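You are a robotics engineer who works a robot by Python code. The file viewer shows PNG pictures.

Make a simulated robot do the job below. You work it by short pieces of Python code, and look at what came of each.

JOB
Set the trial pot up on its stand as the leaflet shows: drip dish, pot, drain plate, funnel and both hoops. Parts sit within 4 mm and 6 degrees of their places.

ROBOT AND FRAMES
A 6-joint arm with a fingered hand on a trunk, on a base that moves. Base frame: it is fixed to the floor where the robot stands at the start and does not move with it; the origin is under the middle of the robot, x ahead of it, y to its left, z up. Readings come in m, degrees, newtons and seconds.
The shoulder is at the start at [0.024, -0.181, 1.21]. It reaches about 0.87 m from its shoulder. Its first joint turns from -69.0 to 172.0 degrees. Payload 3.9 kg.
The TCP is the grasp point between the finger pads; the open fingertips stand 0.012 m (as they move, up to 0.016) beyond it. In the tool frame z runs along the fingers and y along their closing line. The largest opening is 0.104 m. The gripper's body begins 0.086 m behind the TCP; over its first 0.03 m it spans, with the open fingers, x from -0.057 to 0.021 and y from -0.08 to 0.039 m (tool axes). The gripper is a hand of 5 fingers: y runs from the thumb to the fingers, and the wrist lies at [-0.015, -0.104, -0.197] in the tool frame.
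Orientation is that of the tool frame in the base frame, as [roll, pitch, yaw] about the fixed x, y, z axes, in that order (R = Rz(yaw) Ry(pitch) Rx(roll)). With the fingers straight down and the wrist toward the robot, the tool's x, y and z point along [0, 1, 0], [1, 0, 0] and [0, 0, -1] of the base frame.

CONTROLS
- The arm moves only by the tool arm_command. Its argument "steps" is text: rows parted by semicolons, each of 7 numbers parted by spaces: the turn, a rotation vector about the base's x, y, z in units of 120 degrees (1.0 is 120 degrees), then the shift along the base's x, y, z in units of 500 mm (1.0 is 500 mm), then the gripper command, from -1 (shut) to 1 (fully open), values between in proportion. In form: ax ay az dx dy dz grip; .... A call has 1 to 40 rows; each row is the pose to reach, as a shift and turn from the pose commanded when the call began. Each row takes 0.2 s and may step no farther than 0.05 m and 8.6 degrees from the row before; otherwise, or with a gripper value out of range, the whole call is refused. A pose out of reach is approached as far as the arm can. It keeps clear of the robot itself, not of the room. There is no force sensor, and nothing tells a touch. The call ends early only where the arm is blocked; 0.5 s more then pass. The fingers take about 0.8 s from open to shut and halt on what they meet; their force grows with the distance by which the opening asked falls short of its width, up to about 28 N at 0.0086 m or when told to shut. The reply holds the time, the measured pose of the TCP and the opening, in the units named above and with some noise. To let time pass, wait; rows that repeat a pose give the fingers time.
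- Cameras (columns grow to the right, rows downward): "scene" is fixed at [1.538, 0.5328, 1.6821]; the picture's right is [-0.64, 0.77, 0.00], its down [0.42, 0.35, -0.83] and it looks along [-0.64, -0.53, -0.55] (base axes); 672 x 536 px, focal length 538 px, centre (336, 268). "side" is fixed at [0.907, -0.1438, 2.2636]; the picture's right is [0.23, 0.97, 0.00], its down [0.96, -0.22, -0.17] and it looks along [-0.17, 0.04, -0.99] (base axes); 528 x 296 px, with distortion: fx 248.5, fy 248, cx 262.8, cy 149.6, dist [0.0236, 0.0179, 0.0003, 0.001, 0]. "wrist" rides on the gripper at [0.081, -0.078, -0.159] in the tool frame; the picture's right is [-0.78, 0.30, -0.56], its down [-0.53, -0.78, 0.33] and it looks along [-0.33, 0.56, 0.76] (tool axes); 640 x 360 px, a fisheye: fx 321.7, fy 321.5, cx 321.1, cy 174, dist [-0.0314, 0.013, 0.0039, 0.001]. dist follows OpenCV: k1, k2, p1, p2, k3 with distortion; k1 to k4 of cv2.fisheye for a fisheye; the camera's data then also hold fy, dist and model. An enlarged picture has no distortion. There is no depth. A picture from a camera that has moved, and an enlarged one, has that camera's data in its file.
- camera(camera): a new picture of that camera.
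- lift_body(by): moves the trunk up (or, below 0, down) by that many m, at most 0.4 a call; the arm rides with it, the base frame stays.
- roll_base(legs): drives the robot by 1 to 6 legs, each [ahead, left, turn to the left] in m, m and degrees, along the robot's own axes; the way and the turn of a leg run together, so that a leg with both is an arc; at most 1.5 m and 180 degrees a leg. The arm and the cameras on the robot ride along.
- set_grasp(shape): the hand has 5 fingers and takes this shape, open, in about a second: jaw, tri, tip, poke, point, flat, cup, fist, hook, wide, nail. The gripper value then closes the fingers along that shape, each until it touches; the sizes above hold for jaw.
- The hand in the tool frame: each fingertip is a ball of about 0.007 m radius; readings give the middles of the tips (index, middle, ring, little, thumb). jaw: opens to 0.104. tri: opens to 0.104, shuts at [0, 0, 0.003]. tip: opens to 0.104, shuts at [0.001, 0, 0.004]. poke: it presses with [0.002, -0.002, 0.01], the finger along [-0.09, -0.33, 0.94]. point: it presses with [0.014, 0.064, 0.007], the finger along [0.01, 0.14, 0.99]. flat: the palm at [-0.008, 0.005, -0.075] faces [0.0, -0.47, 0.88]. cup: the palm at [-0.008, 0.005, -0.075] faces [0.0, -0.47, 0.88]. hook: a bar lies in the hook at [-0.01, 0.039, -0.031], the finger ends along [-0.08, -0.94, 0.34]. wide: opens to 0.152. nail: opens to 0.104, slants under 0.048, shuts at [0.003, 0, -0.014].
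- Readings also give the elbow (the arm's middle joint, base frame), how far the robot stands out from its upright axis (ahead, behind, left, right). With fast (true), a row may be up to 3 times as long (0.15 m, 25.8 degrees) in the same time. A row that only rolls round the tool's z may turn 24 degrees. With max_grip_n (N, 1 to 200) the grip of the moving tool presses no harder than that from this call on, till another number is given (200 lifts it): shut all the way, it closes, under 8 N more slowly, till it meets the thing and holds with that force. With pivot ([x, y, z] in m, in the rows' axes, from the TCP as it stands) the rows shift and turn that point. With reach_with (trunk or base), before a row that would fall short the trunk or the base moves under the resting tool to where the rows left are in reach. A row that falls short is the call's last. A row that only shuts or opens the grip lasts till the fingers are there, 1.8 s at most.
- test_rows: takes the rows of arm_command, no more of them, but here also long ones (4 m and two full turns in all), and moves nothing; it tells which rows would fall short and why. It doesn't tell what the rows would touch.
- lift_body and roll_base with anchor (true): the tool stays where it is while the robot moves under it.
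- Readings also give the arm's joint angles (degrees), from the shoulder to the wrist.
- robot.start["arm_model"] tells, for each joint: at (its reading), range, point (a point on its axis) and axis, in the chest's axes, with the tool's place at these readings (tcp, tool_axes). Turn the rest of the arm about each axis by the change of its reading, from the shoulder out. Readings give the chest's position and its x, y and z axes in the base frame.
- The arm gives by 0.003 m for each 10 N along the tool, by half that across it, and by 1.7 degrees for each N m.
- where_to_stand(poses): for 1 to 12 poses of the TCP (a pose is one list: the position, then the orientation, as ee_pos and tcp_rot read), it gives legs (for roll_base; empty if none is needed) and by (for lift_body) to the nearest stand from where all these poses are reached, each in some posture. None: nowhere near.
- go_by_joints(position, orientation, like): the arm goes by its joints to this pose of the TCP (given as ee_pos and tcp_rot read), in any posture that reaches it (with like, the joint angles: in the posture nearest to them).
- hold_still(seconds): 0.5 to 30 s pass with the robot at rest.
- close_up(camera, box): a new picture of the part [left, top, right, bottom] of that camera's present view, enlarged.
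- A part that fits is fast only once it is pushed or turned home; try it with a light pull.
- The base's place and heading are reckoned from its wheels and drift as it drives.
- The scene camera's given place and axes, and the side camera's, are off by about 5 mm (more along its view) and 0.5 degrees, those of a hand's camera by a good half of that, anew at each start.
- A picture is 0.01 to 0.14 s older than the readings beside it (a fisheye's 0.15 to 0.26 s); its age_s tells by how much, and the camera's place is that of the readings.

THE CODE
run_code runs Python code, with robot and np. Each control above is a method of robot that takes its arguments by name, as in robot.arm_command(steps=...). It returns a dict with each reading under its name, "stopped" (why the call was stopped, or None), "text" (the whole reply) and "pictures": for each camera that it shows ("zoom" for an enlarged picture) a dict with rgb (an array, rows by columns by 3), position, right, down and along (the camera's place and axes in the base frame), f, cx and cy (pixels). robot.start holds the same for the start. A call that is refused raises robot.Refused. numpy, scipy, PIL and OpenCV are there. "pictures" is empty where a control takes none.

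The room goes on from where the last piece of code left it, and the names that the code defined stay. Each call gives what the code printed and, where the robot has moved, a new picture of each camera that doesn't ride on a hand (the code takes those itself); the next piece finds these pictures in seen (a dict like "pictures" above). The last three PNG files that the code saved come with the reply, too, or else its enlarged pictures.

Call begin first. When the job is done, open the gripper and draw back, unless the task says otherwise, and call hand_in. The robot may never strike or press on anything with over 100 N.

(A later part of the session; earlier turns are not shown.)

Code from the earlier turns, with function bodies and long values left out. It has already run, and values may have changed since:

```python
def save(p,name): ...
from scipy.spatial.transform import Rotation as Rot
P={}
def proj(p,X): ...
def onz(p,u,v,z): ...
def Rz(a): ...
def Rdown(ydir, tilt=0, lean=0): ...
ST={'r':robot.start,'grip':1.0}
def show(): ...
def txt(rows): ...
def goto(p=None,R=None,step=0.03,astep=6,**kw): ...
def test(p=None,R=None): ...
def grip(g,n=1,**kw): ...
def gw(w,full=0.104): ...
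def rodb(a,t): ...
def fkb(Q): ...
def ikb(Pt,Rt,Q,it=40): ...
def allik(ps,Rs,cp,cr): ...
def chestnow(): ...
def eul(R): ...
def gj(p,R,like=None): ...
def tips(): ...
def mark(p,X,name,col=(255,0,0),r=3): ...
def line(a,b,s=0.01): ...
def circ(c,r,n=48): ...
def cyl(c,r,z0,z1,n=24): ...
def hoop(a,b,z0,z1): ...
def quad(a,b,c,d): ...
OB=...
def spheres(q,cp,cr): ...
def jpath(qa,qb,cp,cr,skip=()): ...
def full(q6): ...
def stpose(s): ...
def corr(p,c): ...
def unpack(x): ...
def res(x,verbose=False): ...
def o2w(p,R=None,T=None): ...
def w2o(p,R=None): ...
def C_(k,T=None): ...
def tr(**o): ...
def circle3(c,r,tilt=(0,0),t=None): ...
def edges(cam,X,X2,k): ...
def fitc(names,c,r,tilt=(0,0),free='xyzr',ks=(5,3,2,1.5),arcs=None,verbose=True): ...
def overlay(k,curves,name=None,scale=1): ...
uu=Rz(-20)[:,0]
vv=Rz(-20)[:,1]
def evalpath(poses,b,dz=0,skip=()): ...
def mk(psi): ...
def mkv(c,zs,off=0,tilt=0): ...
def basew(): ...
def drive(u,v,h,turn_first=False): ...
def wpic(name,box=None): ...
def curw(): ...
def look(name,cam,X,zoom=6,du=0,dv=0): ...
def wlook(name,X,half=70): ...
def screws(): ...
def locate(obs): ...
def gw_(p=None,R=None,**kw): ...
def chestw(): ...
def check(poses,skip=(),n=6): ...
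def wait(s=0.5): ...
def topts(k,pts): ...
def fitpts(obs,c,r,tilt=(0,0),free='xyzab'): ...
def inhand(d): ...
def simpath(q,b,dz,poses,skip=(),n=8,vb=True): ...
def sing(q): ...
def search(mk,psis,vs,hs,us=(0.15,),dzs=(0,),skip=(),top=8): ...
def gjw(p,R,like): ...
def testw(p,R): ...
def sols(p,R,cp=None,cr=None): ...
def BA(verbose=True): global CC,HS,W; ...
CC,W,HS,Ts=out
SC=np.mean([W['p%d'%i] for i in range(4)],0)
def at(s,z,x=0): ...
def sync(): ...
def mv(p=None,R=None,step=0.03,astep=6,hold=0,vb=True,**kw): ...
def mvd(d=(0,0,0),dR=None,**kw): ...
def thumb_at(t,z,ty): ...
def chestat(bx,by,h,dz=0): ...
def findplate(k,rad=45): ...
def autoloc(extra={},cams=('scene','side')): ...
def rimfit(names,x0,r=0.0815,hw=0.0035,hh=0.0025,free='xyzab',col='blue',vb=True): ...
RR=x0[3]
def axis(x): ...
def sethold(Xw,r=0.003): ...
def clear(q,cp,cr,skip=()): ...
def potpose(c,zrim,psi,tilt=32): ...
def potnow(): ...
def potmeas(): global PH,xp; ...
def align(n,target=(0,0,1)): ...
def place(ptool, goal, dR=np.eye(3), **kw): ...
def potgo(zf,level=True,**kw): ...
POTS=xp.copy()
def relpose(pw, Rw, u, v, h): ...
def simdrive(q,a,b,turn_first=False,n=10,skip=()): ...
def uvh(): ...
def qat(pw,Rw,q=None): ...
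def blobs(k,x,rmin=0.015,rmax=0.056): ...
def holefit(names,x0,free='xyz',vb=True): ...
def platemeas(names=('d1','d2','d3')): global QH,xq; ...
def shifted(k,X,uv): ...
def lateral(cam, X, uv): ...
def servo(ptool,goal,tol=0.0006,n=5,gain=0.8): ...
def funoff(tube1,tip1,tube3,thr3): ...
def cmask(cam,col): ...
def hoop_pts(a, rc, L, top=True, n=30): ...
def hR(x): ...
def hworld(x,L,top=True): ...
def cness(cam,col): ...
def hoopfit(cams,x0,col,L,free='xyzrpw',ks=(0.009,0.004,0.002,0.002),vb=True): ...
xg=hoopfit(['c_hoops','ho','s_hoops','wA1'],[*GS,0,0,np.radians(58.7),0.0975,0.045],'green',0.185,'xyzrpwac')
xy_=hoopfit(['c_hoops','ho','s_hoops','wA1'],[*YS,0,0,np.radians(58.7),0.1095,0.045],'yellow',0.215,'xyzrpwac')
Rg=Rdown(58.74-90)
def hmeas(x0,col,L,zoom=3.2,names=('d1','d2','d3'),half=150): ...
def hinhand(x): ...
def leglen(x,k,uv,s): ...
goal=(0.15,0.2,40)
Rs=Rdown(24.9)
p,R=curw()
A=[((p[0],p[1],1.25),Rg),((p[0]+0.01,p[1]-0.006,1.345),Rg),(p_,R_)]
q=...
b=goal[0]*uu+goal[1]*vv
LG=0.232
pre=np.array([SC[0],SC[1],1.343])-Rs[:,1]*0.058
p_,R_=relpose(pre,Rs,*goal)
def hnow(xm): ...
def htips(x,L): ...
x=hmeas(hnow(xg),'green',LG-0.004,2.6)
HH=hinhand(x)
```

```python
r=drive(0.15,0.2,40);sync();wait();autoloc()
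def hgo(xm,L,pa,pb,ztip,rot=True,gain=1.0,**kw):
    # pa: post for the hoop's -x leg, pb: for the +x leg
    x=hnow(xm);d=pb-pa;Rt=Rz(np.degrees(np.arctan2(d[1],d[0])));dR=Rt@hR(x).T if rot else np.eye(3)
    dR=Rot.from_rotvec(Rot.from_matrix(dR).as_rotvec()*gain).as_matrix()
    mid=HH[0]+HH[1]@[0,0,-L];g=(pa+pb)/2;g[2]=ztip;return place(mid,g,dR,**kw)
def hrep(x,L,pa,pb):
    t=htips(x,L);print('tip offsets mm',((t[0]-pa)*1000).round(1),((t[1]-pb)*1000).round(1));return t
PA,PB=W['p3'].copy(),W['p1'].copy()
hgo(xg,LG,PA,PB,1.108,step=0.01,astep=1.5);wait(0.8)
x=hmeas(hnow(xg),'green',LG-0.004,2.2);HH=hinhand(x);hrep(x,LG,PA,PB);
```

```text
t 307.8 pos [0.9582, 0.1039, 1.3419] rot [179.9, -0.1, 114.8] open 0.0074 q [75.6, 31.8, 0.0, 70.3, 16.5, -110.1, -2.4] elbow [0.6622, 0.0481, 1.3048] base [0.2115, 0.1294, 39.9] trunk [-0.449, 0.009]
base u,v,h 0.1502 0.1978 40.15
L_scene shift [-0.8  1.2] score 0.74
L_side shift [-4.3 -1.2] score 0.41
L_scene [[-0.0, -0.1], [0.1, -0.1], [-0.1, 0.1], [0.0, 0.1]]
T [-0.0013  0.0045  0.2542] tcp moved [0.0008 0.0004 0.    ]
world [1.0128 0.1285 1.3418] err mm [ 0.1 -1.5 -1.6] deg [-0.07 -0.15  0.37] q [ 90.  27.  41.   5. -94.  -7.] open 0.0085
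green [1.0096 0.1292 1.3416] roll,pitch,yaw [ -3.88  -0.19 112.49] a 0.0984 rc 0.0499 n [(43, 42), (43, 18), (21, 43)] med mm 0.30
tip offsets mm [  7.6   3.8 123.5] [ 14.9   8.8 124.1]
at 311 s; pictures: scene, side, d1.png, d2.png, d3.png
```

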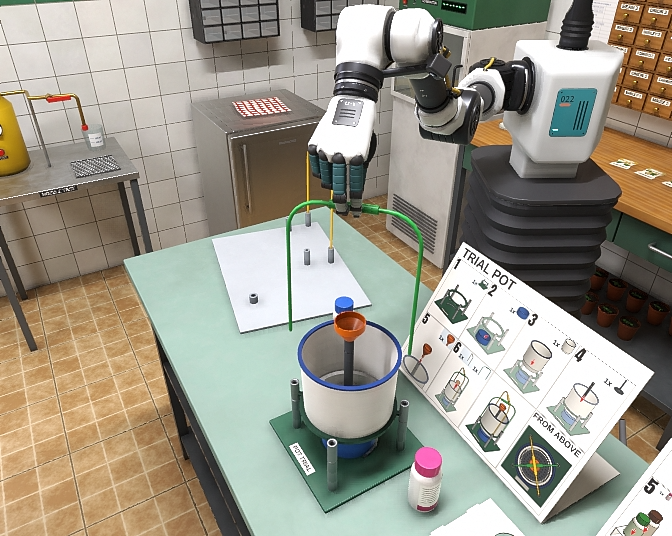

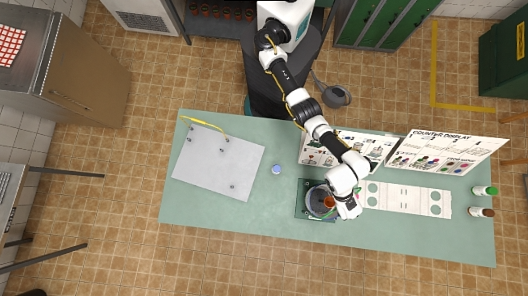

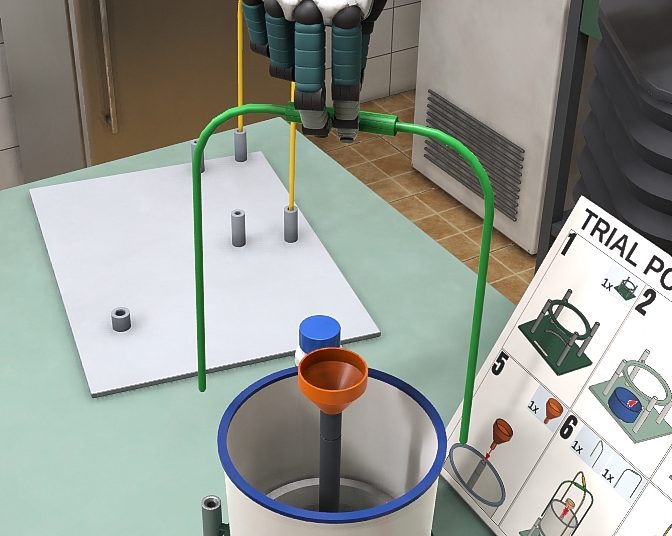

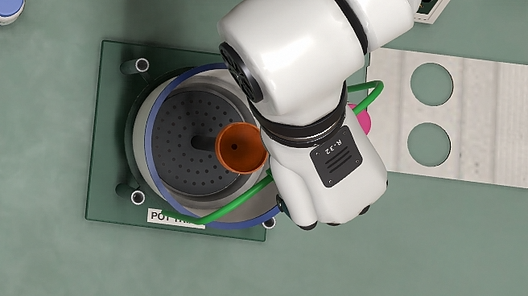

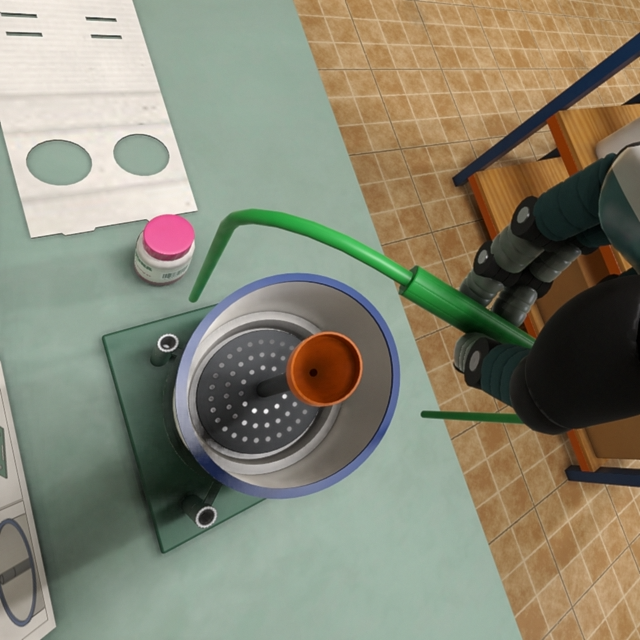

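```python
def hupd(xm,col,L,zoom=2.2,names=('d1','d2','d3')):
    global HH,x
    x=hmeas(hnow(xm),col,L-0.004,zoom,names);HH=hinhand(x);hrep(x,L,PA,PB);print('  in hand',HH[0],Rot.from_matrix(HH[1]@np.diag([1,-1,-1])).as_rotvec(degrees=True).round(2),ST['r']['opening'])
hupd(xg,'green',LG)
hgo(xg,LG,PA,PB,1.10,step=0.004,astep=0.8);wait(0.8);hupd(xg,'green',LG)
wait(1);hupd(xg,'green',LG)
```

```text
green [1.0096 0.1292 1.3416] roll,pitch,yaw [ -3.9   -0.19 112.49] a 0.0984 rc 0.0499 n [(43, 42), (43, 18), (21, 43)] med mm 0.32
tip offsets mm [  7.7   3.8 123.5] [ 15.    8.8 124.1]
  in hand [ 0.0015 -0.0023  0.0025] [-4.1   0.78  0.19] 0.0085
world [1.0161 0.1306 1.3347] err mm [ 0.2 -0.1  1.1] deg [ 0.07 -0.21  0.07] q [ 98.  26.  25.   2. -89. -11.] open 0.0086
green [1.0135 0.1308 1.3321] roll,pitch,yaw [  1.27   0.05 114.93] a 0.0984 rc 0.0499 n [(43, 42), (43, 1), (22, 37)] med mm 0.45
tip offsets mm [ -3.5  -2.  113.9] [ -3.8  -0.4 113.6]
  in hand [ 0.0014 -0.0019  0.0026] [-2.72  0.65 -0.01] 0.0086
green [1.0135 0.1308 1.3321] roll,pitch,yaw [  1.27   0.03 114.96] a 0.0984 rc 0.0499 n [(43, 43), (43, 1), (22, 36)] med mm 0.44
tip offsets mm [ -3.5  -2.  113.9] [ -3.9  -0.4 113.7]
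  in hand [ 0.0015 -0.0019  0.0026] [-2.73  0.67 -0.04] 0.0086
at 315 s; pictures: scene, side, d1.png, d2.png, d3.png
```

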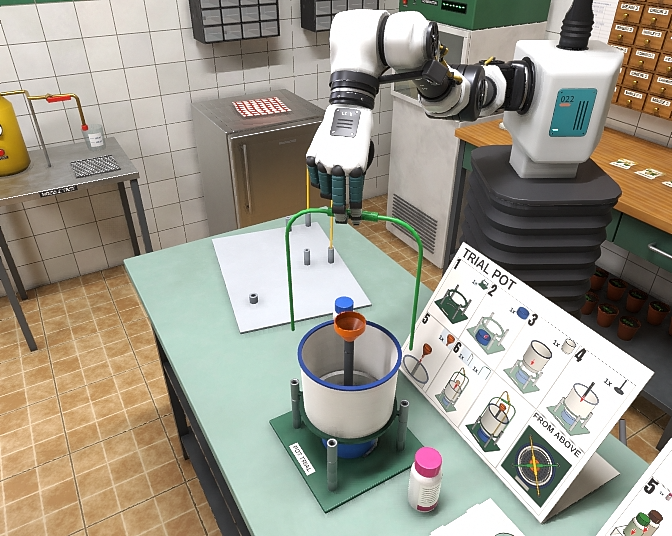

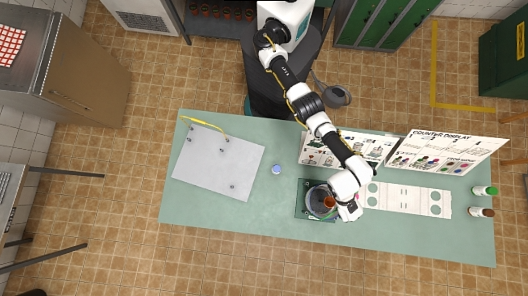

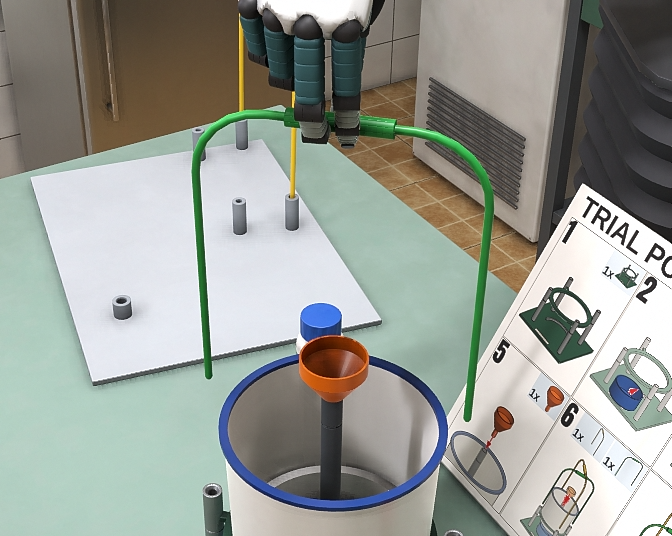

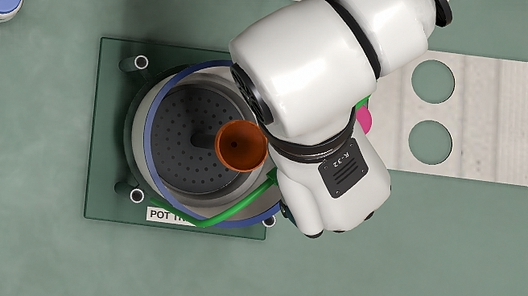

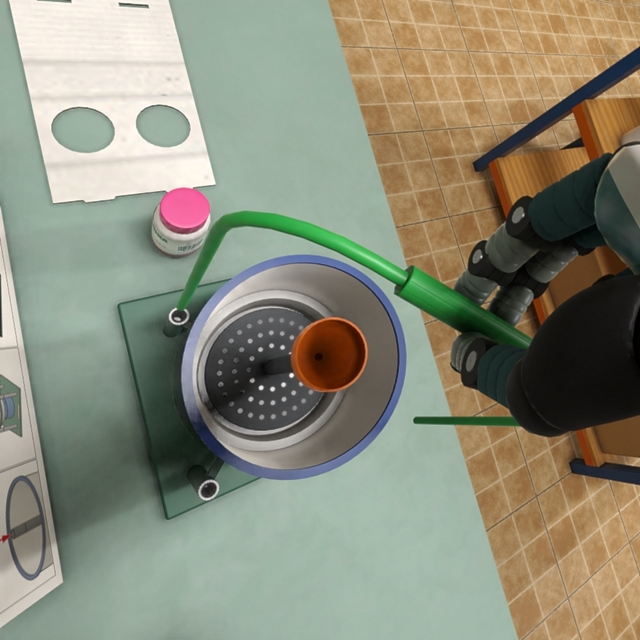

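```python
hgo(xg,LG,PA,PB,1.05,step=0.008,astep=0.8);wait(0.8);hupd(xg,'green',LG)
hgo(xg,LG,PA,PB,1.0,step=0.008,astep=0.8);wait(0.8);hupd(xg,'green',LG)
```

```text
world [1.0139 0.1292 1.2848] err mm [-1.  -0.3  1.3] deg [0.06 0.2  0.11] q [ 82.  28.  45.  10. -94.  -8.] open 0.0086
green [1.0104 0.1292 1.2827] roll,pitch,yaw [  0.5   -0.34 115.33] a 0.0984 rc 0.0499 n [(43, 42), (43, 10), (18, 38)] med mm 0.46
tip offsets mm [-3.7 -0.5 63.8] [-5.3  0.5 64.9]
  in hand [ 0.0015 -0.0029  0.0025] [-2.6   0.93 -0.31] 0.0086
world [1.0168 0.1274 1.2327] err mm [-0.2 -2.6 -0.2] deg [0.05 0.08 0.33] q [ 73.  30.  51.  14. -91.  -6.] open 0.0081
green [1.0136 0.1281 1.2313] roll,pitch,yaw [  1.41   0.61 115.94] a 0.0984 rc 0.0499 n [(43, 41), (41, 13), (9, 41)] med mm 0.33
tip offsets mm [-1.2 -6.4 14.1] [-4.7 -6.3 12. ]
  in hand [ 0.002  -0.0022  0.0014] [-1.3   0.25 -1.  ] 0.0084
at 320 s; pictures: scene, side, d1.png, d2.png, d3.png
```

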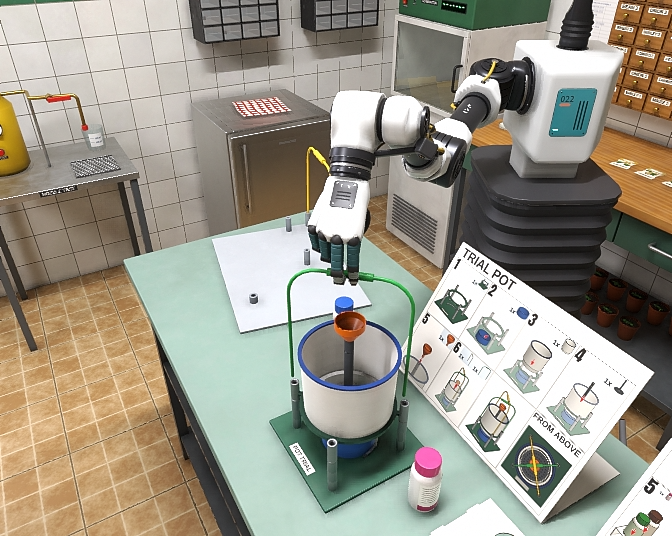

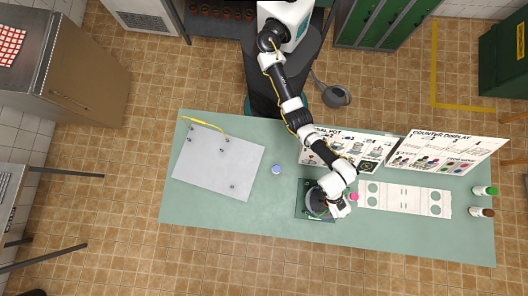

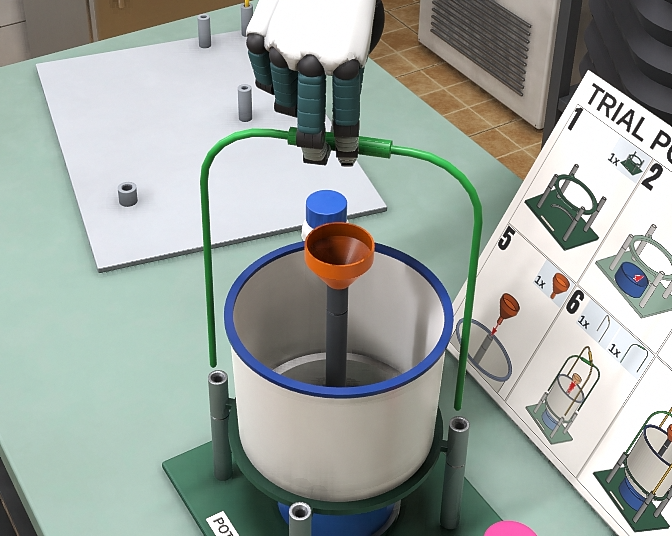

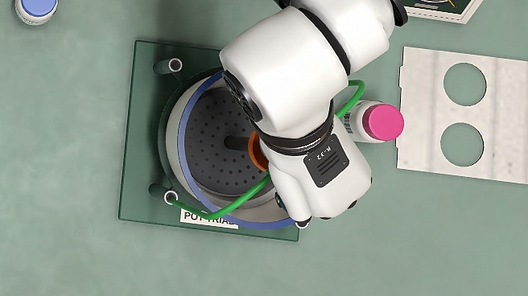

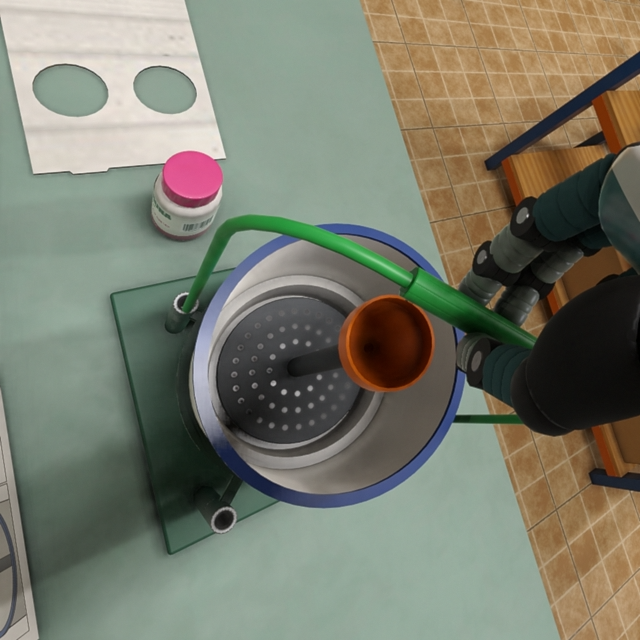

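```python
def wristfix(k):
    r=rimfit([k],POTS,r=RR,free='xy',vb=False);c=C_(k);c['position']=c['position']+np.r_[POTS[:2]-r[:2],0];return c,(POTS[:2]-r[:2])*1000
def hupd(xm,col,L,near=True):
    global HH,x
    x0=hnow(xm);c=x0[:3]-[0,0,0.11];look('d0','scene',c,2.2);wlook('d3',c,150);cw,sh=wristfix('d3')
    look('d1','scene',(PA+PB)/2+[0,0,0.02],3.4);look('d2','side',(PA+PB)/2+[0,0,0.1],5.5)
    x=hoopfit(['d0','d1','d2',cw],x0,col,L-0.004,vb=False);x2=hoopfit(['d0','d1','d2'],x,col,L-0.004,vb=False,ks=(0.002,0.002));HH=hinhand(x)
    print('rpy',np.degrees(x[3:6]).round(2),'wrist shift',sh.round(1),'in hand',HH[0],Rot.from_matrix(HH[1]@np.diag([1,-1,-1])).as_rotvec(degrees=True).round(2));hrep(x,L,PA,PB);print('  fixed cams only: ',end='');hrep(x2,L,PA,PB)
    save(P['d3'],'d3.png')
hupd(xg,'green',LG)
mvd((0,0,0),hold=2);wait();hupd(xg,'green',LG)
```

```text
rpy [  1.31   0.44 116.4 ] wrist shift [-2.1  0.2] in hand [ 0.0017 -0.0026  0.0021] [-1.4   0.41 -1.46]
tip offsets mm [-0.7 -5.7 13.2] [-5.6 -6.3 11.6]
  fixed cams only: tip offsets mm [-1.2 -6.1 13.4] [-6.  -6.7 11.5]
world [1.0165 0.1274 1.2327] err mm [-0.5 -2.6 -0.2] deg [0.06 0.3  0.32] q [ 73.  30.  51.  14. -91.  -6.] open 0.0084
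rpy [  1.28   0.42 116.36] wrist shift [-2.1  0.1] in hand [ 0.0017 -0.0028  0.0021] [-1.43  0.43 -1.42]
tip offsets mm [-0.9 -5.6 13.2] [-5.7 -6.1 11.7]
  fixed cams only: tip offsets mm [-1.2 -5.9 13.4] [-6.  -6.5 11.6]
at 321 s; pictures: scene, side, d1.png, d2.png, d3.png
```

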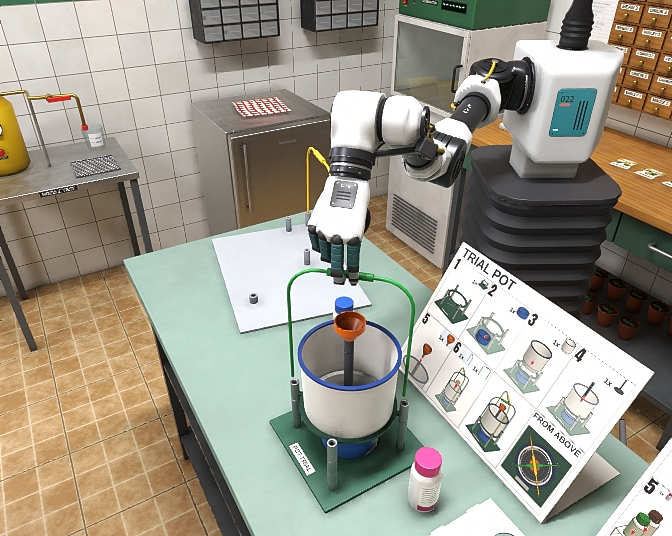

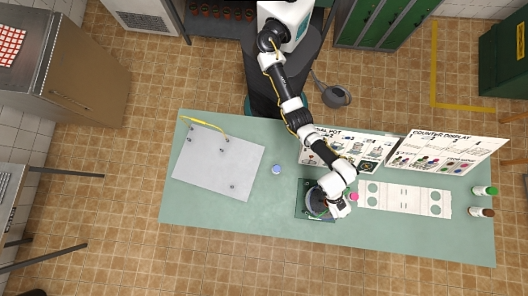

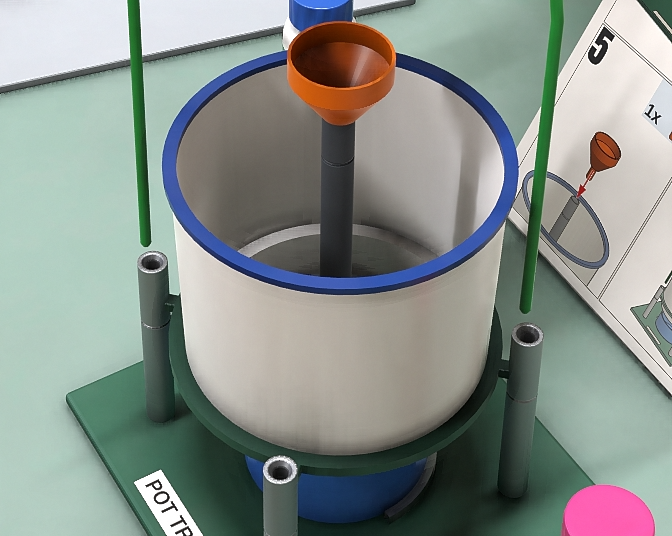

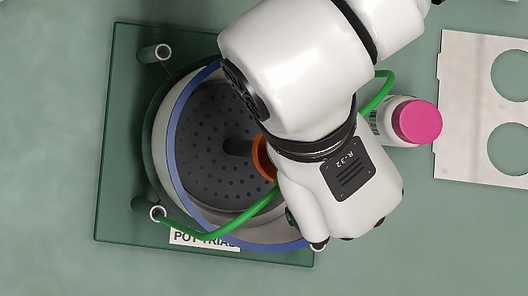

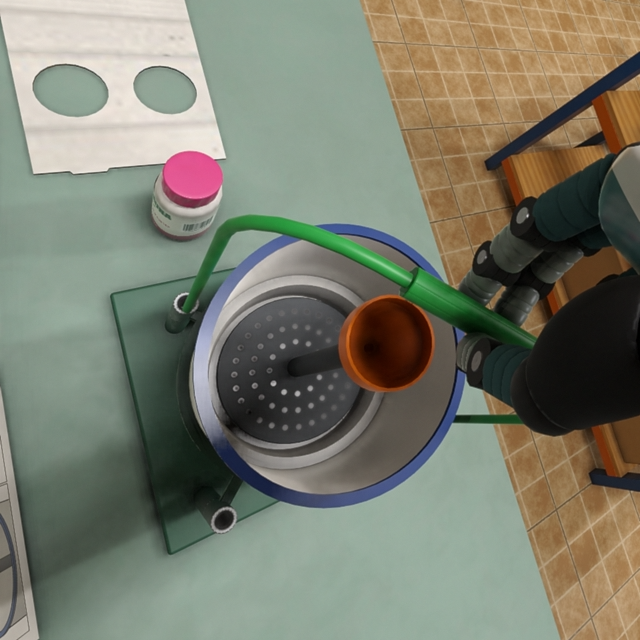

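```python
ZP=W['p0'][2]
hgo(xg,LG,PA,PB,ZP+0.008,step=0.0015,astep=0.35);wait();hupd(xg,'green',LG)
t=htips(x,LG)
if max(np.linalg.norm((t[0]-PA)[:2]),np.linalg.norm((t[1]-PB)[:2]))>0.0015:
    hgo(xg,LG,PA,PB,ZP+0.006,step=0.001,astep=0.25,gain=0.7);wait();hupd(xg,'green',LG)
```

```text
world [1.0152 0.13   1.2287] err mm [-1.1 -1.8  0.2] deg [0.03 0.25 0.17] q [ 70.  30.  55.  14. -91.  -4.] open 0.0084
rpy [ -0.33  -0.05 114.5 ] wrist shift [-1.  -0.4] in hand [ 0.0002 -0.0036  0.0023] [-1.73  0.44 -1.05]
tip offsets mm [-0.1  0.3  8. ] [0.9 2.5 8.1]
  fixed cams only: tip offsets mm [-0.4  0.1  8.2] [0.4 2.3 8.2]
world [1.0177 0.13   1.2267] err mm [ 1.  -1.1  0.3] deg [ 0.25  0.1  -0.2 ] q [ 70.  30.  54.  14. -90.  -4.] open 0.0084
rpy [ -0.14  -0.01 114.67] wrist shift [-1.2 -0.9] in hand [ 0.002  -0.0044  0.0025] [-1.54  0.39 -1.22]
tip offsets mm [ 0.5 -0.1  6. ] [1.  1.8 6. ]
  fixed cams only: tip offsets mm [ 0.4 -0.4  6.2] [1.1 1.7 5.9]
at 325 s; pictures: scene, side, d1.png, d2.png, d3.png
```

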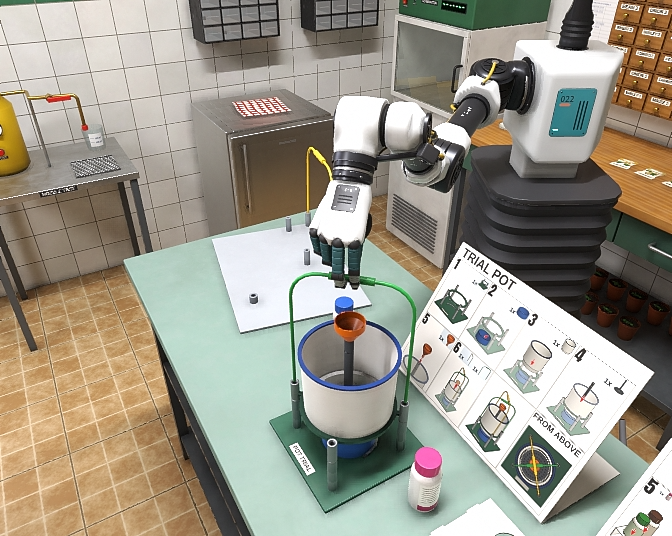

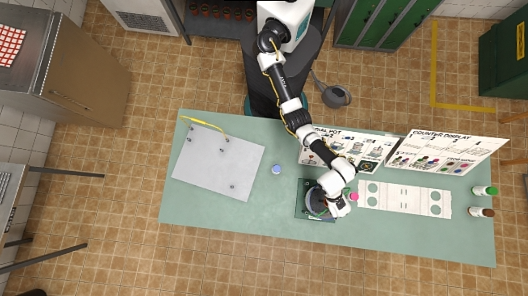

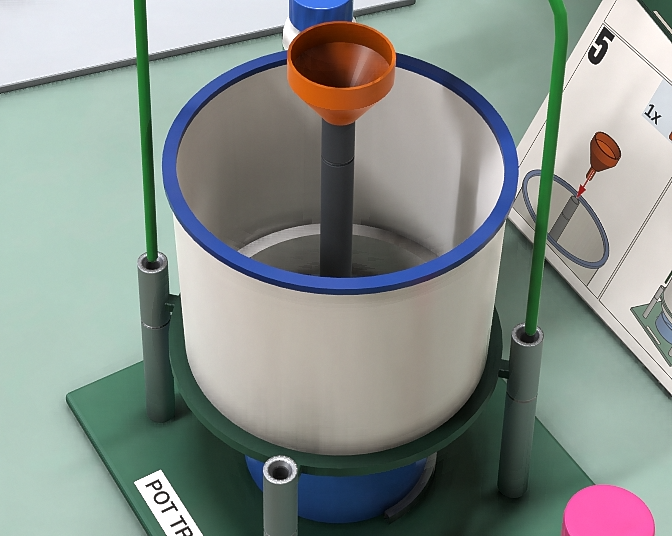

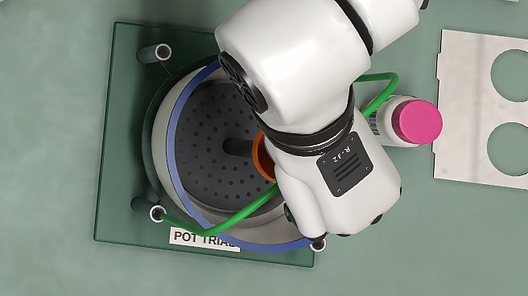

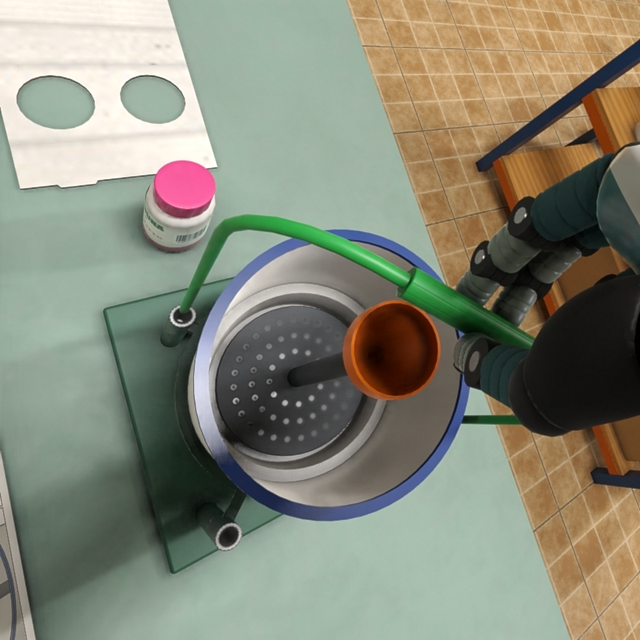

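```python
mvd((-0.0006,-0.0008,-0.012),step=0.0012);wait();hupd(xg,'green',LG);print(ST['r']['fingertips'])
```

```text
world [1.0155 0.1286 1.2151] err mm [-0.6 -1.6  0.7] deg [ 0.25  0.1  -0.2 ] q [ 68.  30.  56.  15. -90.  -3.] open 0.0084
rpy [  0.04   0.12 114.61] wrist shift [-1.8 -0.8] in hand [ 0.0015 -0.003   0.0015] [-1.37  0.27 -1.16]
tip offsets mm [-0.8 -2.1 -4.6] [-0.1 -0.1 -5. ]
  fixed cams only: tip offsets mm [-0.9 -2.3 -4.4] [-0.1 -0.2 -5.1]
[[0.0091, 0.0083, 0.0039], [-0.0092, 0.0099, 0.0028], [-0.025, -0.0048, -0.0658], [-0.0369, -0.0062, -0.071], [-0.0003, -0.0119, 0.0017]]
at 329 s; pictures: scene, side, d1.png, d2.png, d3.png
```

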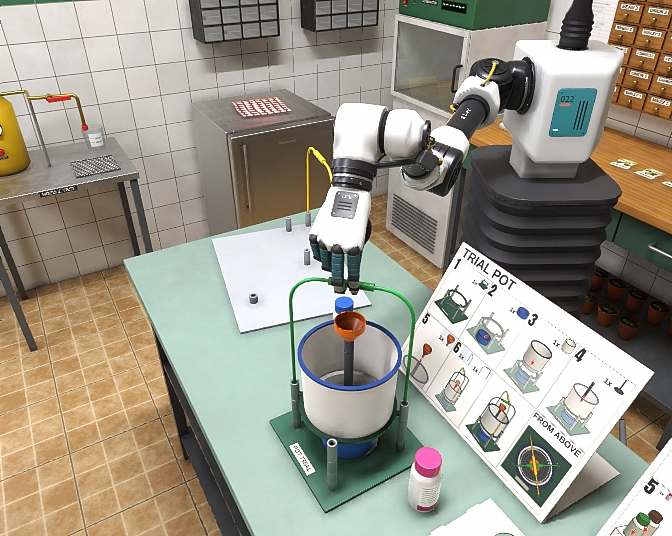

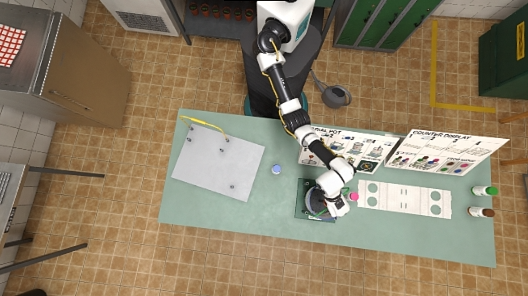

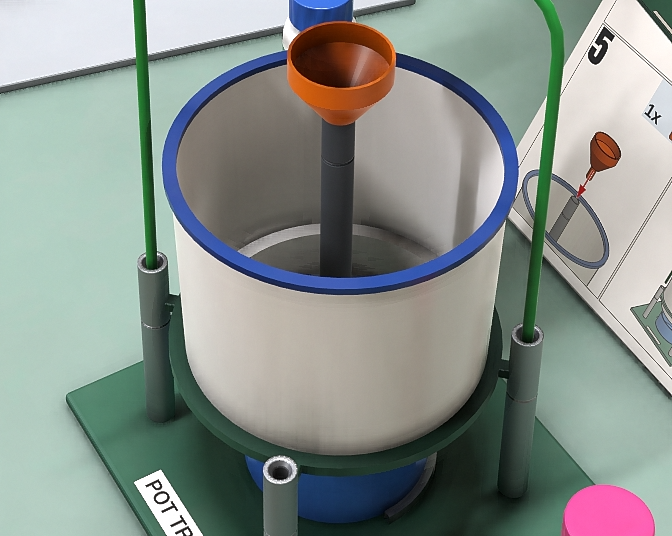

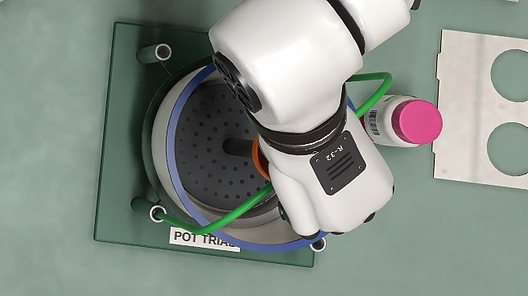

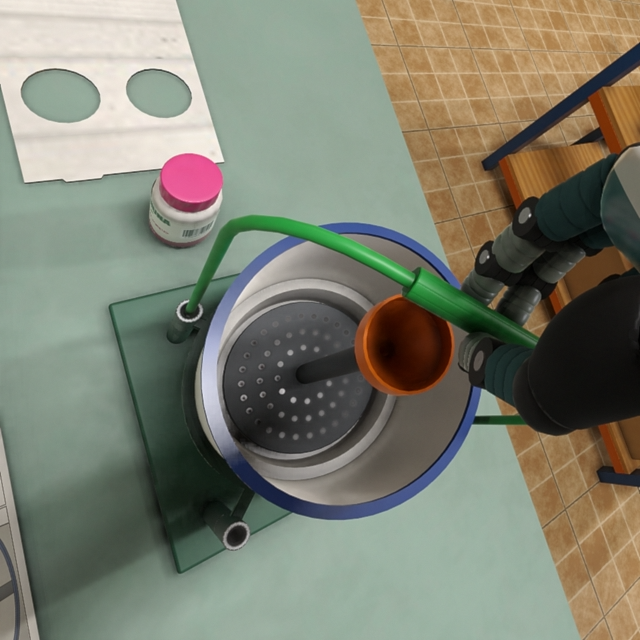

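```python
mvd((0.0004,0.0008,-0.020),step=0.002);wait();hupd(xg,'green',LG)
for i in range(4):
    z0=x[2];mvd((0,0,-0.005),step=0.0015);wait();hupd(xg,'green',LG)
    if z0-x[2]<0.003: break
print(ST['r']['fingertips'])
```

```text
world [1.0149 0.1303 1.1961] err mm [-1.6 -0.7  1.7] deg [ 0.16  0.06 -0.2 ] q [ 65.  30.  57.  16. -88.  -3.] open 0.0084
rpy [  0.35   0.12 114.55] wrist shift [-1.5 -0.6] in hand [ 0.0001 -0.0024  0.002 ] [-1.06  0.26 -1.1 ]
tip offsets mm [ -1.4  -2.4 -24.1] [ -0.6  -0.2 -24.6]
  fixed cams only: tip offsets mm [ -1.6  -2.7 -23.9] [ -0.7  -0.5 -24.6]
world [1.0171 0.129  1.1902] err mm [ 0.6 -2.1  0.8] deg [ 0.25  0.1  -0.2 ] q [ 65.  30.  56.  16. -88.  -3.] open 0.0084
rpy [  0.46   0.08 114.62] wrist shift [-1.3 -1.1] in hand [ 0.0018 -0.003   0.0019] [-0.95  0.3  -1.17]
tip offsets mm [ -1.2  -2.2 -29.7] [ -0.6  -0.2 -30.1]
  fixed cams only: tip offsets mm [ -1.4  -2.5 -29.4] [ -0.8  -0.5 -30.2]
world [1.0151 0.1292 1.1865] err mm [-1.4 -1.8  2.1] deg [ 0.25  0.1  -0.2 ] q [ 64.  31.  57.  16. -88.  -2.] open 0.0084
rpy [  0.42   0.07 114.63] wrist shift [-0.1 -1.1] in hand [ 0.001  -0.0019  0.0023] [-0.98  0.31 -1.18]
tip offsets mm [ -1.4  -2.4 -33.8] [ -0.8  -0.3 -34.1]
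  fixed cams only: tip offsets mm [ -1.6  -2.7 -33.4] [ -1.   -0.6 -34. ]
world [1.0163 0.129  1.1813] err mm [-0.2 -2.1  1.9] deg [ 0.29  0.01 -0.2 ] q [ 64.  31.  57.  17. -87.  -2.] open 0.0088
rpy [  0.35  -0.07 114.7 ] wrist shift [-1.  -0.5] in hand [ 0.0014 -0.0029  0.0005] [-0.95  0.45 -1.25]
tip offsets mm [ -1.2  -2.  -37.7] [ -0.8  -0.  -37.5]
  fixed cams only: tip offsets mm [ -1.5  -2.3 -37.4] [ -1.   -0.4 -37.5]
world [1.0169 0.1315 1.1749] err mm [0.4 0.4 0.5] deg [ 0.25  0.1  -0.2 ] q [ 63.  31.  58.  17. -87.  -2.] open 0.006
rpy [  1.57   0.23 115.05] wrist shift [-1.7 -0.9] in hand [ 0.0001 -0.0008 -0.0174] [ 0.16  0.13 -1.6 ]
tip offsets mm [ -1.6  -2.5 -25.3] [ -2.3  -1.1 -26.2]
  fixed cams only: tip offsets mm [ -1.5  -2.7 -25.3] [ -2.1  -1.2 -26.5]
[[0.0084, 0.0057, 0.0034], [-0.0091, 0.0039, 0.0021], [-0.025, -0.0048, -0.0658], [-0.0369, -0.0062, -0.071], [-0.0002, -0.0033, -0.0004]]
at 339 s; pictures: scene, side, d1.png, d2.png, d3.png
```

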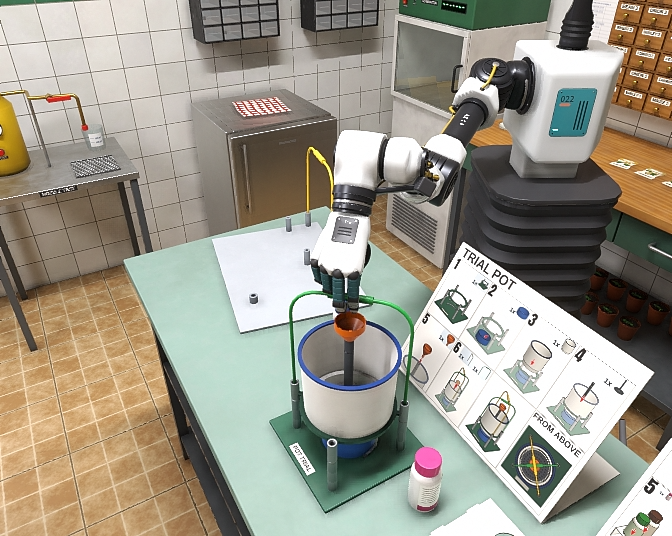

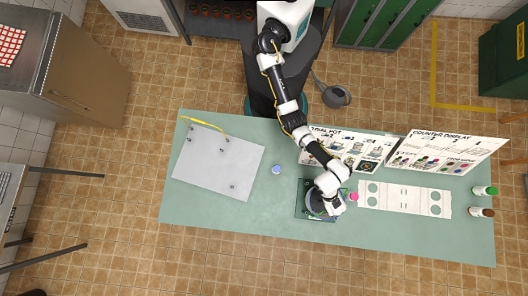

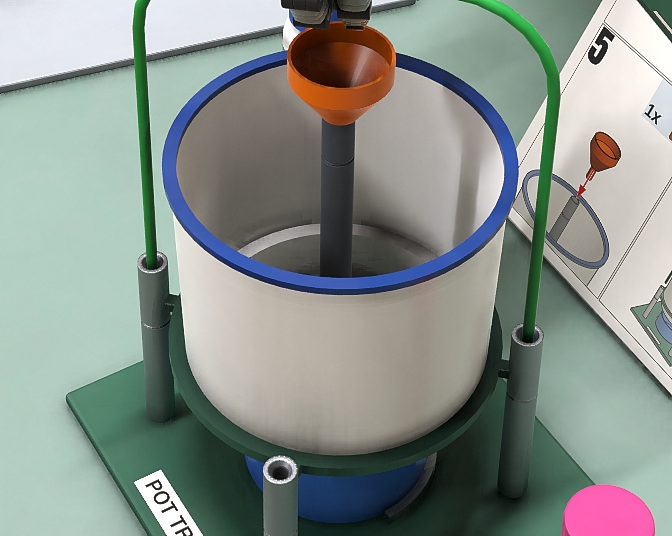

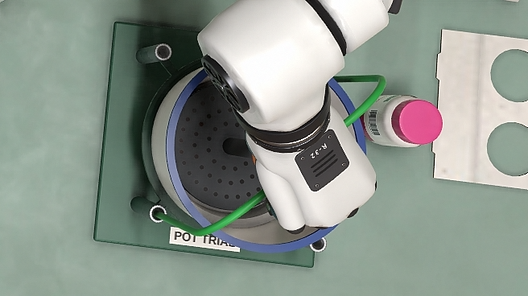

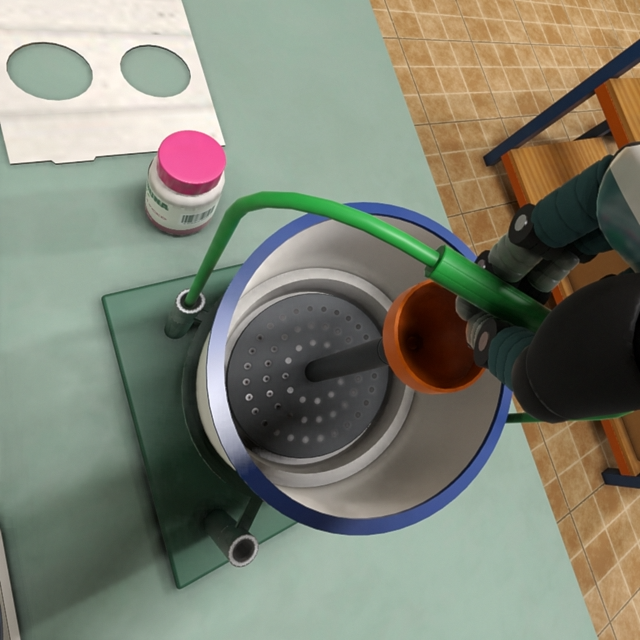

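```python
mvd((0,0,-0.006),step=0.0015)
for g in [-0.92,-0.85,-0.77,-0.68,-0.55,-0.3]: grip(g,2);print(g,ST['r']['opening'],end='; ')
sethold(None);wait();look('d0','scene',(SC[0],SC[1],1.17),5)
mvd((0,0,0.05),step=0.008);mvd((-0.03,-0.03,0.06),step=0.02);wait()
look('d1','scene',(SC[0],SC[1],1.08),2.6);look('d2','side',(SC[0],SC[1],1.08),5.5)
x[2]=1.181;xgs=hoopfit(['d1','d2'],x,'green',LG-0.045);hrep(xgs,LG,PA,PB);print('top off',(xgs[:3]-SC)[:2]*1000)
```

```text
world [1.0161 0.1301 1.1695] err mm [-0.4 -1.   1.1] deg [ 0.16  0.06 -0.3 ] q [ 62.  31.  58.  17. -86.  -2.] open 0.0002
-0.92 0.0018; -0.85 0.0077; -0.77 0.014; -0.68 0.0162; -0.55 0.0225; -0.3 0.0344; world [1.0168 0.1309 1.22  ] err mm [ 0.3 -0.2  1.6] deg [ 0.25  0.1  -0.2 ] q [ 69.  30.  55.  15. -90.  -4.] open 0.0344
world [0.9871 0.0994 1.2787] err mm [ 0.7 -1.6  0.3] deg [ 0.19 -0.03 -0.2 ] q [  70.   34.   66.   18. -102.   -3.] open 0.0345
green [1.0161 0.1313 1.1804] roll,pitch,yaw [  1.54   0.07 114.77] a 0.0984 rc 0.0499 n [(43, 41), (40, 29)] med mm 0.17
tip offsets mm [ -2.   -2.2 -37.8] [ -1.9  -0.4 -38.1]
top off [3.3267 1.6384]
at 350 s; pictures: scene, side, d0.png, d1.png, d2.png
```

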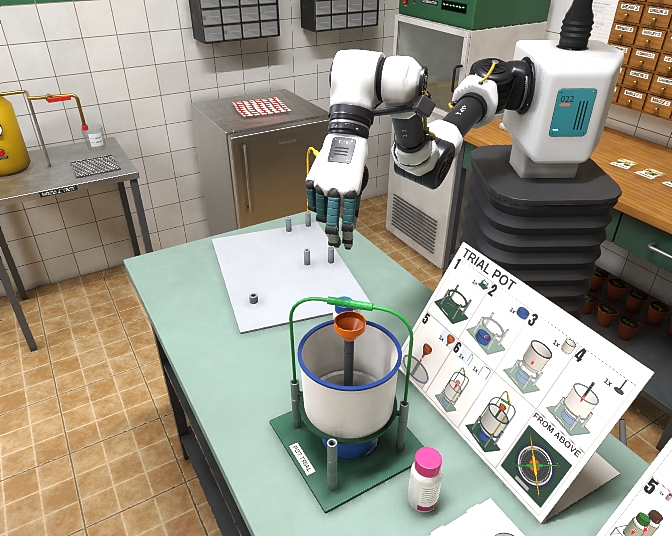

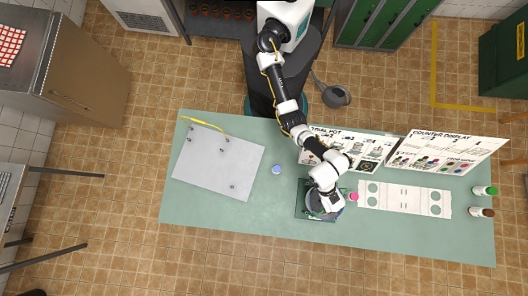

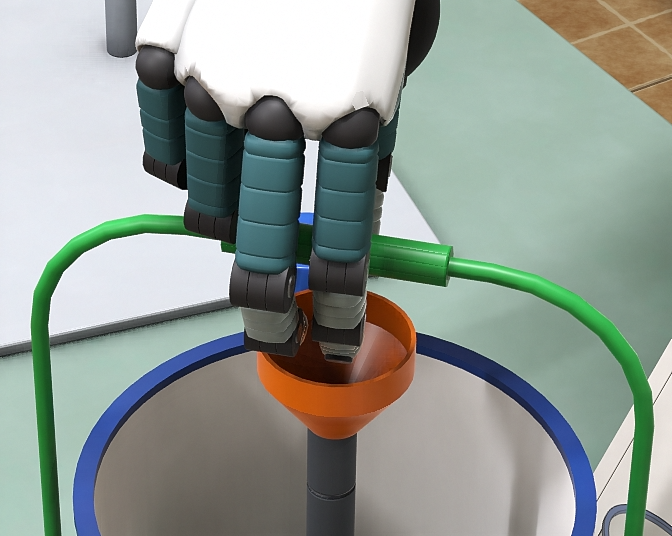

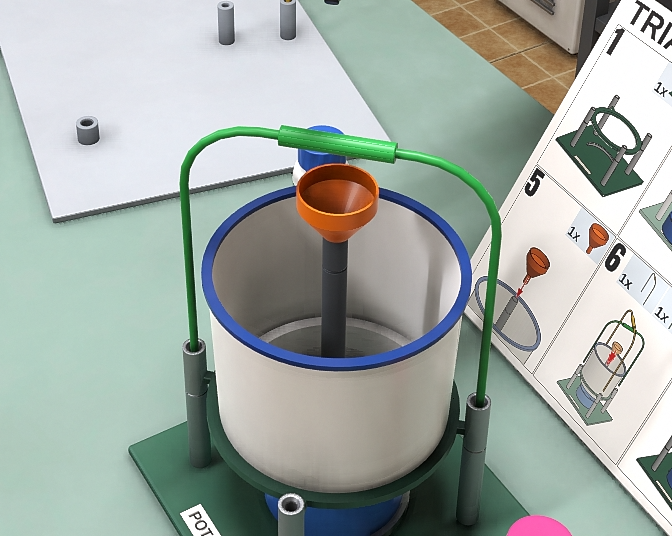

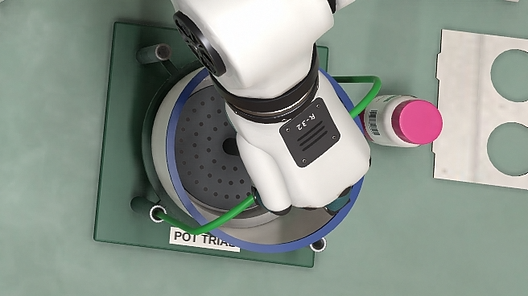

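```python
OB['green']=np.vstack(hoop_pts(xgs[6],xgs[7],0.195))@hR(xgs).T+xgs[:3];OB['green']=np.vstack([OB['green'],line(xgs[:3]+hR(xgs)@[-0.04,0,0.005],xgs[:3]+hR(xgs)@[0.04,0,0.005])])
YS=np.array([xy_[0],xy_[1],1.1358]);LY=0.264
print('pick y');r1=search(mkv(YS,(1.137,1.2,1.28,1.36)),[-31.2],[0.0,0.1,0.2],[-10,0,10,20,30],us=(-0.04,0.0,0.04),skip=('yellow',),top=8)
def SCuv(u,v,z): p=SC+u*uu+v*vv;p[2]=z;return p
def mk(psi):
    R=Rdown(psi);return [(SCuv(*w),R) for w in[(0,0,1.21),(0,0,1.28),(0,0,1.365),(0.03,-0.06,1.365),(0.035,-0.14,1.365),(0.0,-0.22,1.365)]]
print('place y');r2=search(mk,[-64.9],[0.2,0.24,0.28],[55,60,65,70,75,80],us=(0.15,0.16),skip=('pot','funnel','tube','green'),top=8)
```

```text
pick y
1.00 -31.2 0.04 0.1 0 0 15 (0.307, 'table') sv 0.037 [-15, 99, 122, 51, -61, 81] [3, 132, 113, 98, -56, 62]
0.98 -31.2 -0.04 0.2 0 0 15 (0.307, 'table') sv 0.052 [-27, 111, 97, 69, -36, 66] [-12, 132, 84, 112, -49, 36]
0.77 -31.2 0.0 0.0 10 0 12 (0.307, 'table') sv 0.052 [-20, 107, 122, 51, -61, 96] [0, 135, 113, 97, -58, 73]
0.56 -31.2 0.04 0.0 10 0 13 (0.307, 'table') sv 0.017 [-8, 86, 130, 45, -82, 86] [9, 130, 121, 93, -65, 77]
0.53 -31.2 0.0 0.1 0 0 8 (0.307, 'table') sv 0.062 [-27, 116, 114, 55, -44, 89] [-7, 139, 103, 106, -48, 57]
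0.46 -31.2 -0.04 0.2 -10 0 7 (0.307, 'table') sv -0.083 [44, 31, 81, 19, -91, 13] [80, 26, 65, 7, -108, 1]
0.46 -31.2 -0.04 0.0 10 0 7 (0.307, 'table') sv 0.068 [-28, 119, 114, 56, -48, 99] [-8, 140, 103, 102, -52, 68]
0.43 -31.2 0.04 0.2 -10 0 6 (0.307, 'table') sv 0.053 [-29, 118, 109, 60, -34, 78] [-10, 141, 98, 116, -42, 39]
place y
at 350 s; pictures: none, as the robot has not moved
```

```python
for zt in (1.36,1.31):
  for du in (0.03,):
    def mk(psi):
        R=Rdown(psi);return [(SCuv(*w),R) for w in[(0,0,1.21),(0,0,1.28),(0,0,zt),(du,0,zt)]]
    print(zt,du);r2=search(mk,[-64.9],[0.24,0.28,0.31],[55,60,65,70,75,80],us=(0.16,),skip=('pot','funnel','tube','green'),top=5)
sd=C_(seen['side']|{'cam':'side'});look('can','side',(0.15,0.55,0.1),3)
```

```text
1.36 0.03
1.11 -64.9 0.16 0.28 60 0 17 (0.218, 'leaf') sv 0.045 [-16, 108, 84, 78, -95, 121] [-24, 127, 59, 97, -93, 100]
1.08 -64.9 0.16 0.31 55 0 16 (0.228, 'leaf') sv 0.053 [-22, 115, 85, 84, -88, 122] [-26, 131, 61, 101, -90, 100]
0.98 -64.9 0.16 0.24 65 0 15 (0.215, 'leaf') sv 0.039 [-15, 106, 80, 76, -97, 121] [-26, 125, 52, 97, -95, 99]
0.86 -64.9 0.16 0.24 60 0 13 (0.241, 'leaf') sv 0.034 [-32, 122, 76, 94, -83, 122] [-38, 134, 45, 109, -90, 95]
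0.74 -64.9 0.16 0.28 55 0 11 (0.241, 'leaf') sv 0.044 [-32, 124, 80, 94, -81, 122] [-35, 136, 52, 109, -88, 97]
1.31 0.03
1.39 -64.9 0.16 0.31 55 0 21 (0.228, 'leaf') sv 0.056 [-22, 115, 85, 84, -88, 122] [-25, 126, 68, 96, -88, 107]
1.15 -64.9 0.16 0.28 60 0 17 (0.218, 'leaf') sv 0.045 [-16, 108, 84, 78, -95, 121] [-22, 122, 66, 92, -92, 107]
1.12 -64.9 0.16 0.24 60 0 17 (0.241, 'leaf') sv 0.045 [-32, 122, 76, 94, -83, 122] [-36, 130, 56, 104, -87, 104]
1.00 -64.9 0.16 0.24 65 0 15 (0.215, 'leaf') sv 0.039 [-15, 106, 80, 76, -97, 121] [-23, 120, 61, 91, -93, 106]
0.99 -64.9 0.16 0.28 55 0 15 (0.241, 'leaf') sv 0.053 [-32, 124, 80, 94, -81, 122] [-34, 132, 61, 104, -85, 104]
at 350 s; pictures: can.png
```

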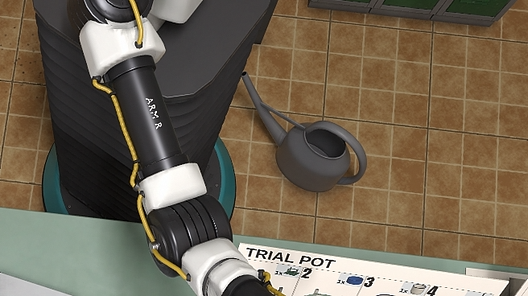

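```python
X=onz(C_('can'),313,165,0.08);print('can',X@uu,X@vv)
mvd((0,0,0.02));goal=(0.02,0.13,0)
simdrive(ST['r']['joint angles'],uvh(),goal,True,n=20);r=drive(*goal,True);sync()
Ry=Rdown(58.77-90);ss=sols((YS[0],YS[1],1.30),Ry);print([s.round() for s in ss],jpath(ST['r']['joint angles'],ss[-1],*chestw()))
assert sing(ss[-1])>0
gjw((YS[0],YS[1],1.30),Ry,ss[-1]);sync()
assert check([((YS[0],YS[1],1.137),Ry)],skip=('yellow',))
mv((YS[0],YS[1],1.19),Ry);wait();autoloc();wlook('d3',YS,120);overlay('d3',[o2w(tips()),hworld(xy_,0.22)[0],YS[None]],'d3');
```

```text
can -0.01711063690494103 0.7167324574124981
world [0.9866 0.0998 1.3004] err mm [ 0.2 -1.2  2. ] deg [ 0.25  0.1  -0.2 ] q [  74.   33.   62.   16. -103.   -4.] open 0.0345
drive clearance (0.124, 'leaf') ends at [ 0.6327 -0.411   1.3054]
t 354.8 pos [0.6349, -0.4195, 1.3009] rot [-178.7, 0.8, 73.5] open 0.0345 q [74.1, 32.6, 0.0, 62.5, 15.3, -102.5, -4.3] elbow [0.3517, -0.2507, 1.2979] base [0.063, 0.1074, 0.1] trunk [-0.449, 0.009]
base u,v,h 0.0192 0.1264 0.35
[array([  2., 117.,   0., 112.,  83., -61.,  63.])] ((0.193, 'yellow'), np.float64(1.283))
t 359.4 pos [0.5157, -0.3758, 1.2999] rot [180.0, 0.1, 58.6] open 0.0345 q [0.2, 119.3, 0.0, 112.7, 83.9, -59.1, 63.8] elbow [0.1028, -0.3597, 1.5103] base [0.0632, 0.1074, 0.1] trunk [-0.449, 0.009]
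margin 28 (0.307, 'table') [-14.  97.   0. 116.  53. -58.  74.]
world [ 0.5134 -0.3682  1.1904] err mm [-1.8  0.9  0.4] deg [-0.03  0.14  0.08] q [ -5.  99. 118.  61. -65.  70.] open 0.0345
L_scene shift [-2.4  5.8] score 0.43
L_side shift [-1.   2.7] score 0.60
L_side [[-0.0, 0.0], [-0.0, 0.0], [0.0, -0.0], [0.0, -0.0]]
T [0.0004 0.0036 0.2541] tcp moved [ 0.0017 -0.0009  0.    ]
at 361 s; pictures: scene, side, L_scene.png, L_side.png, d3.png
```

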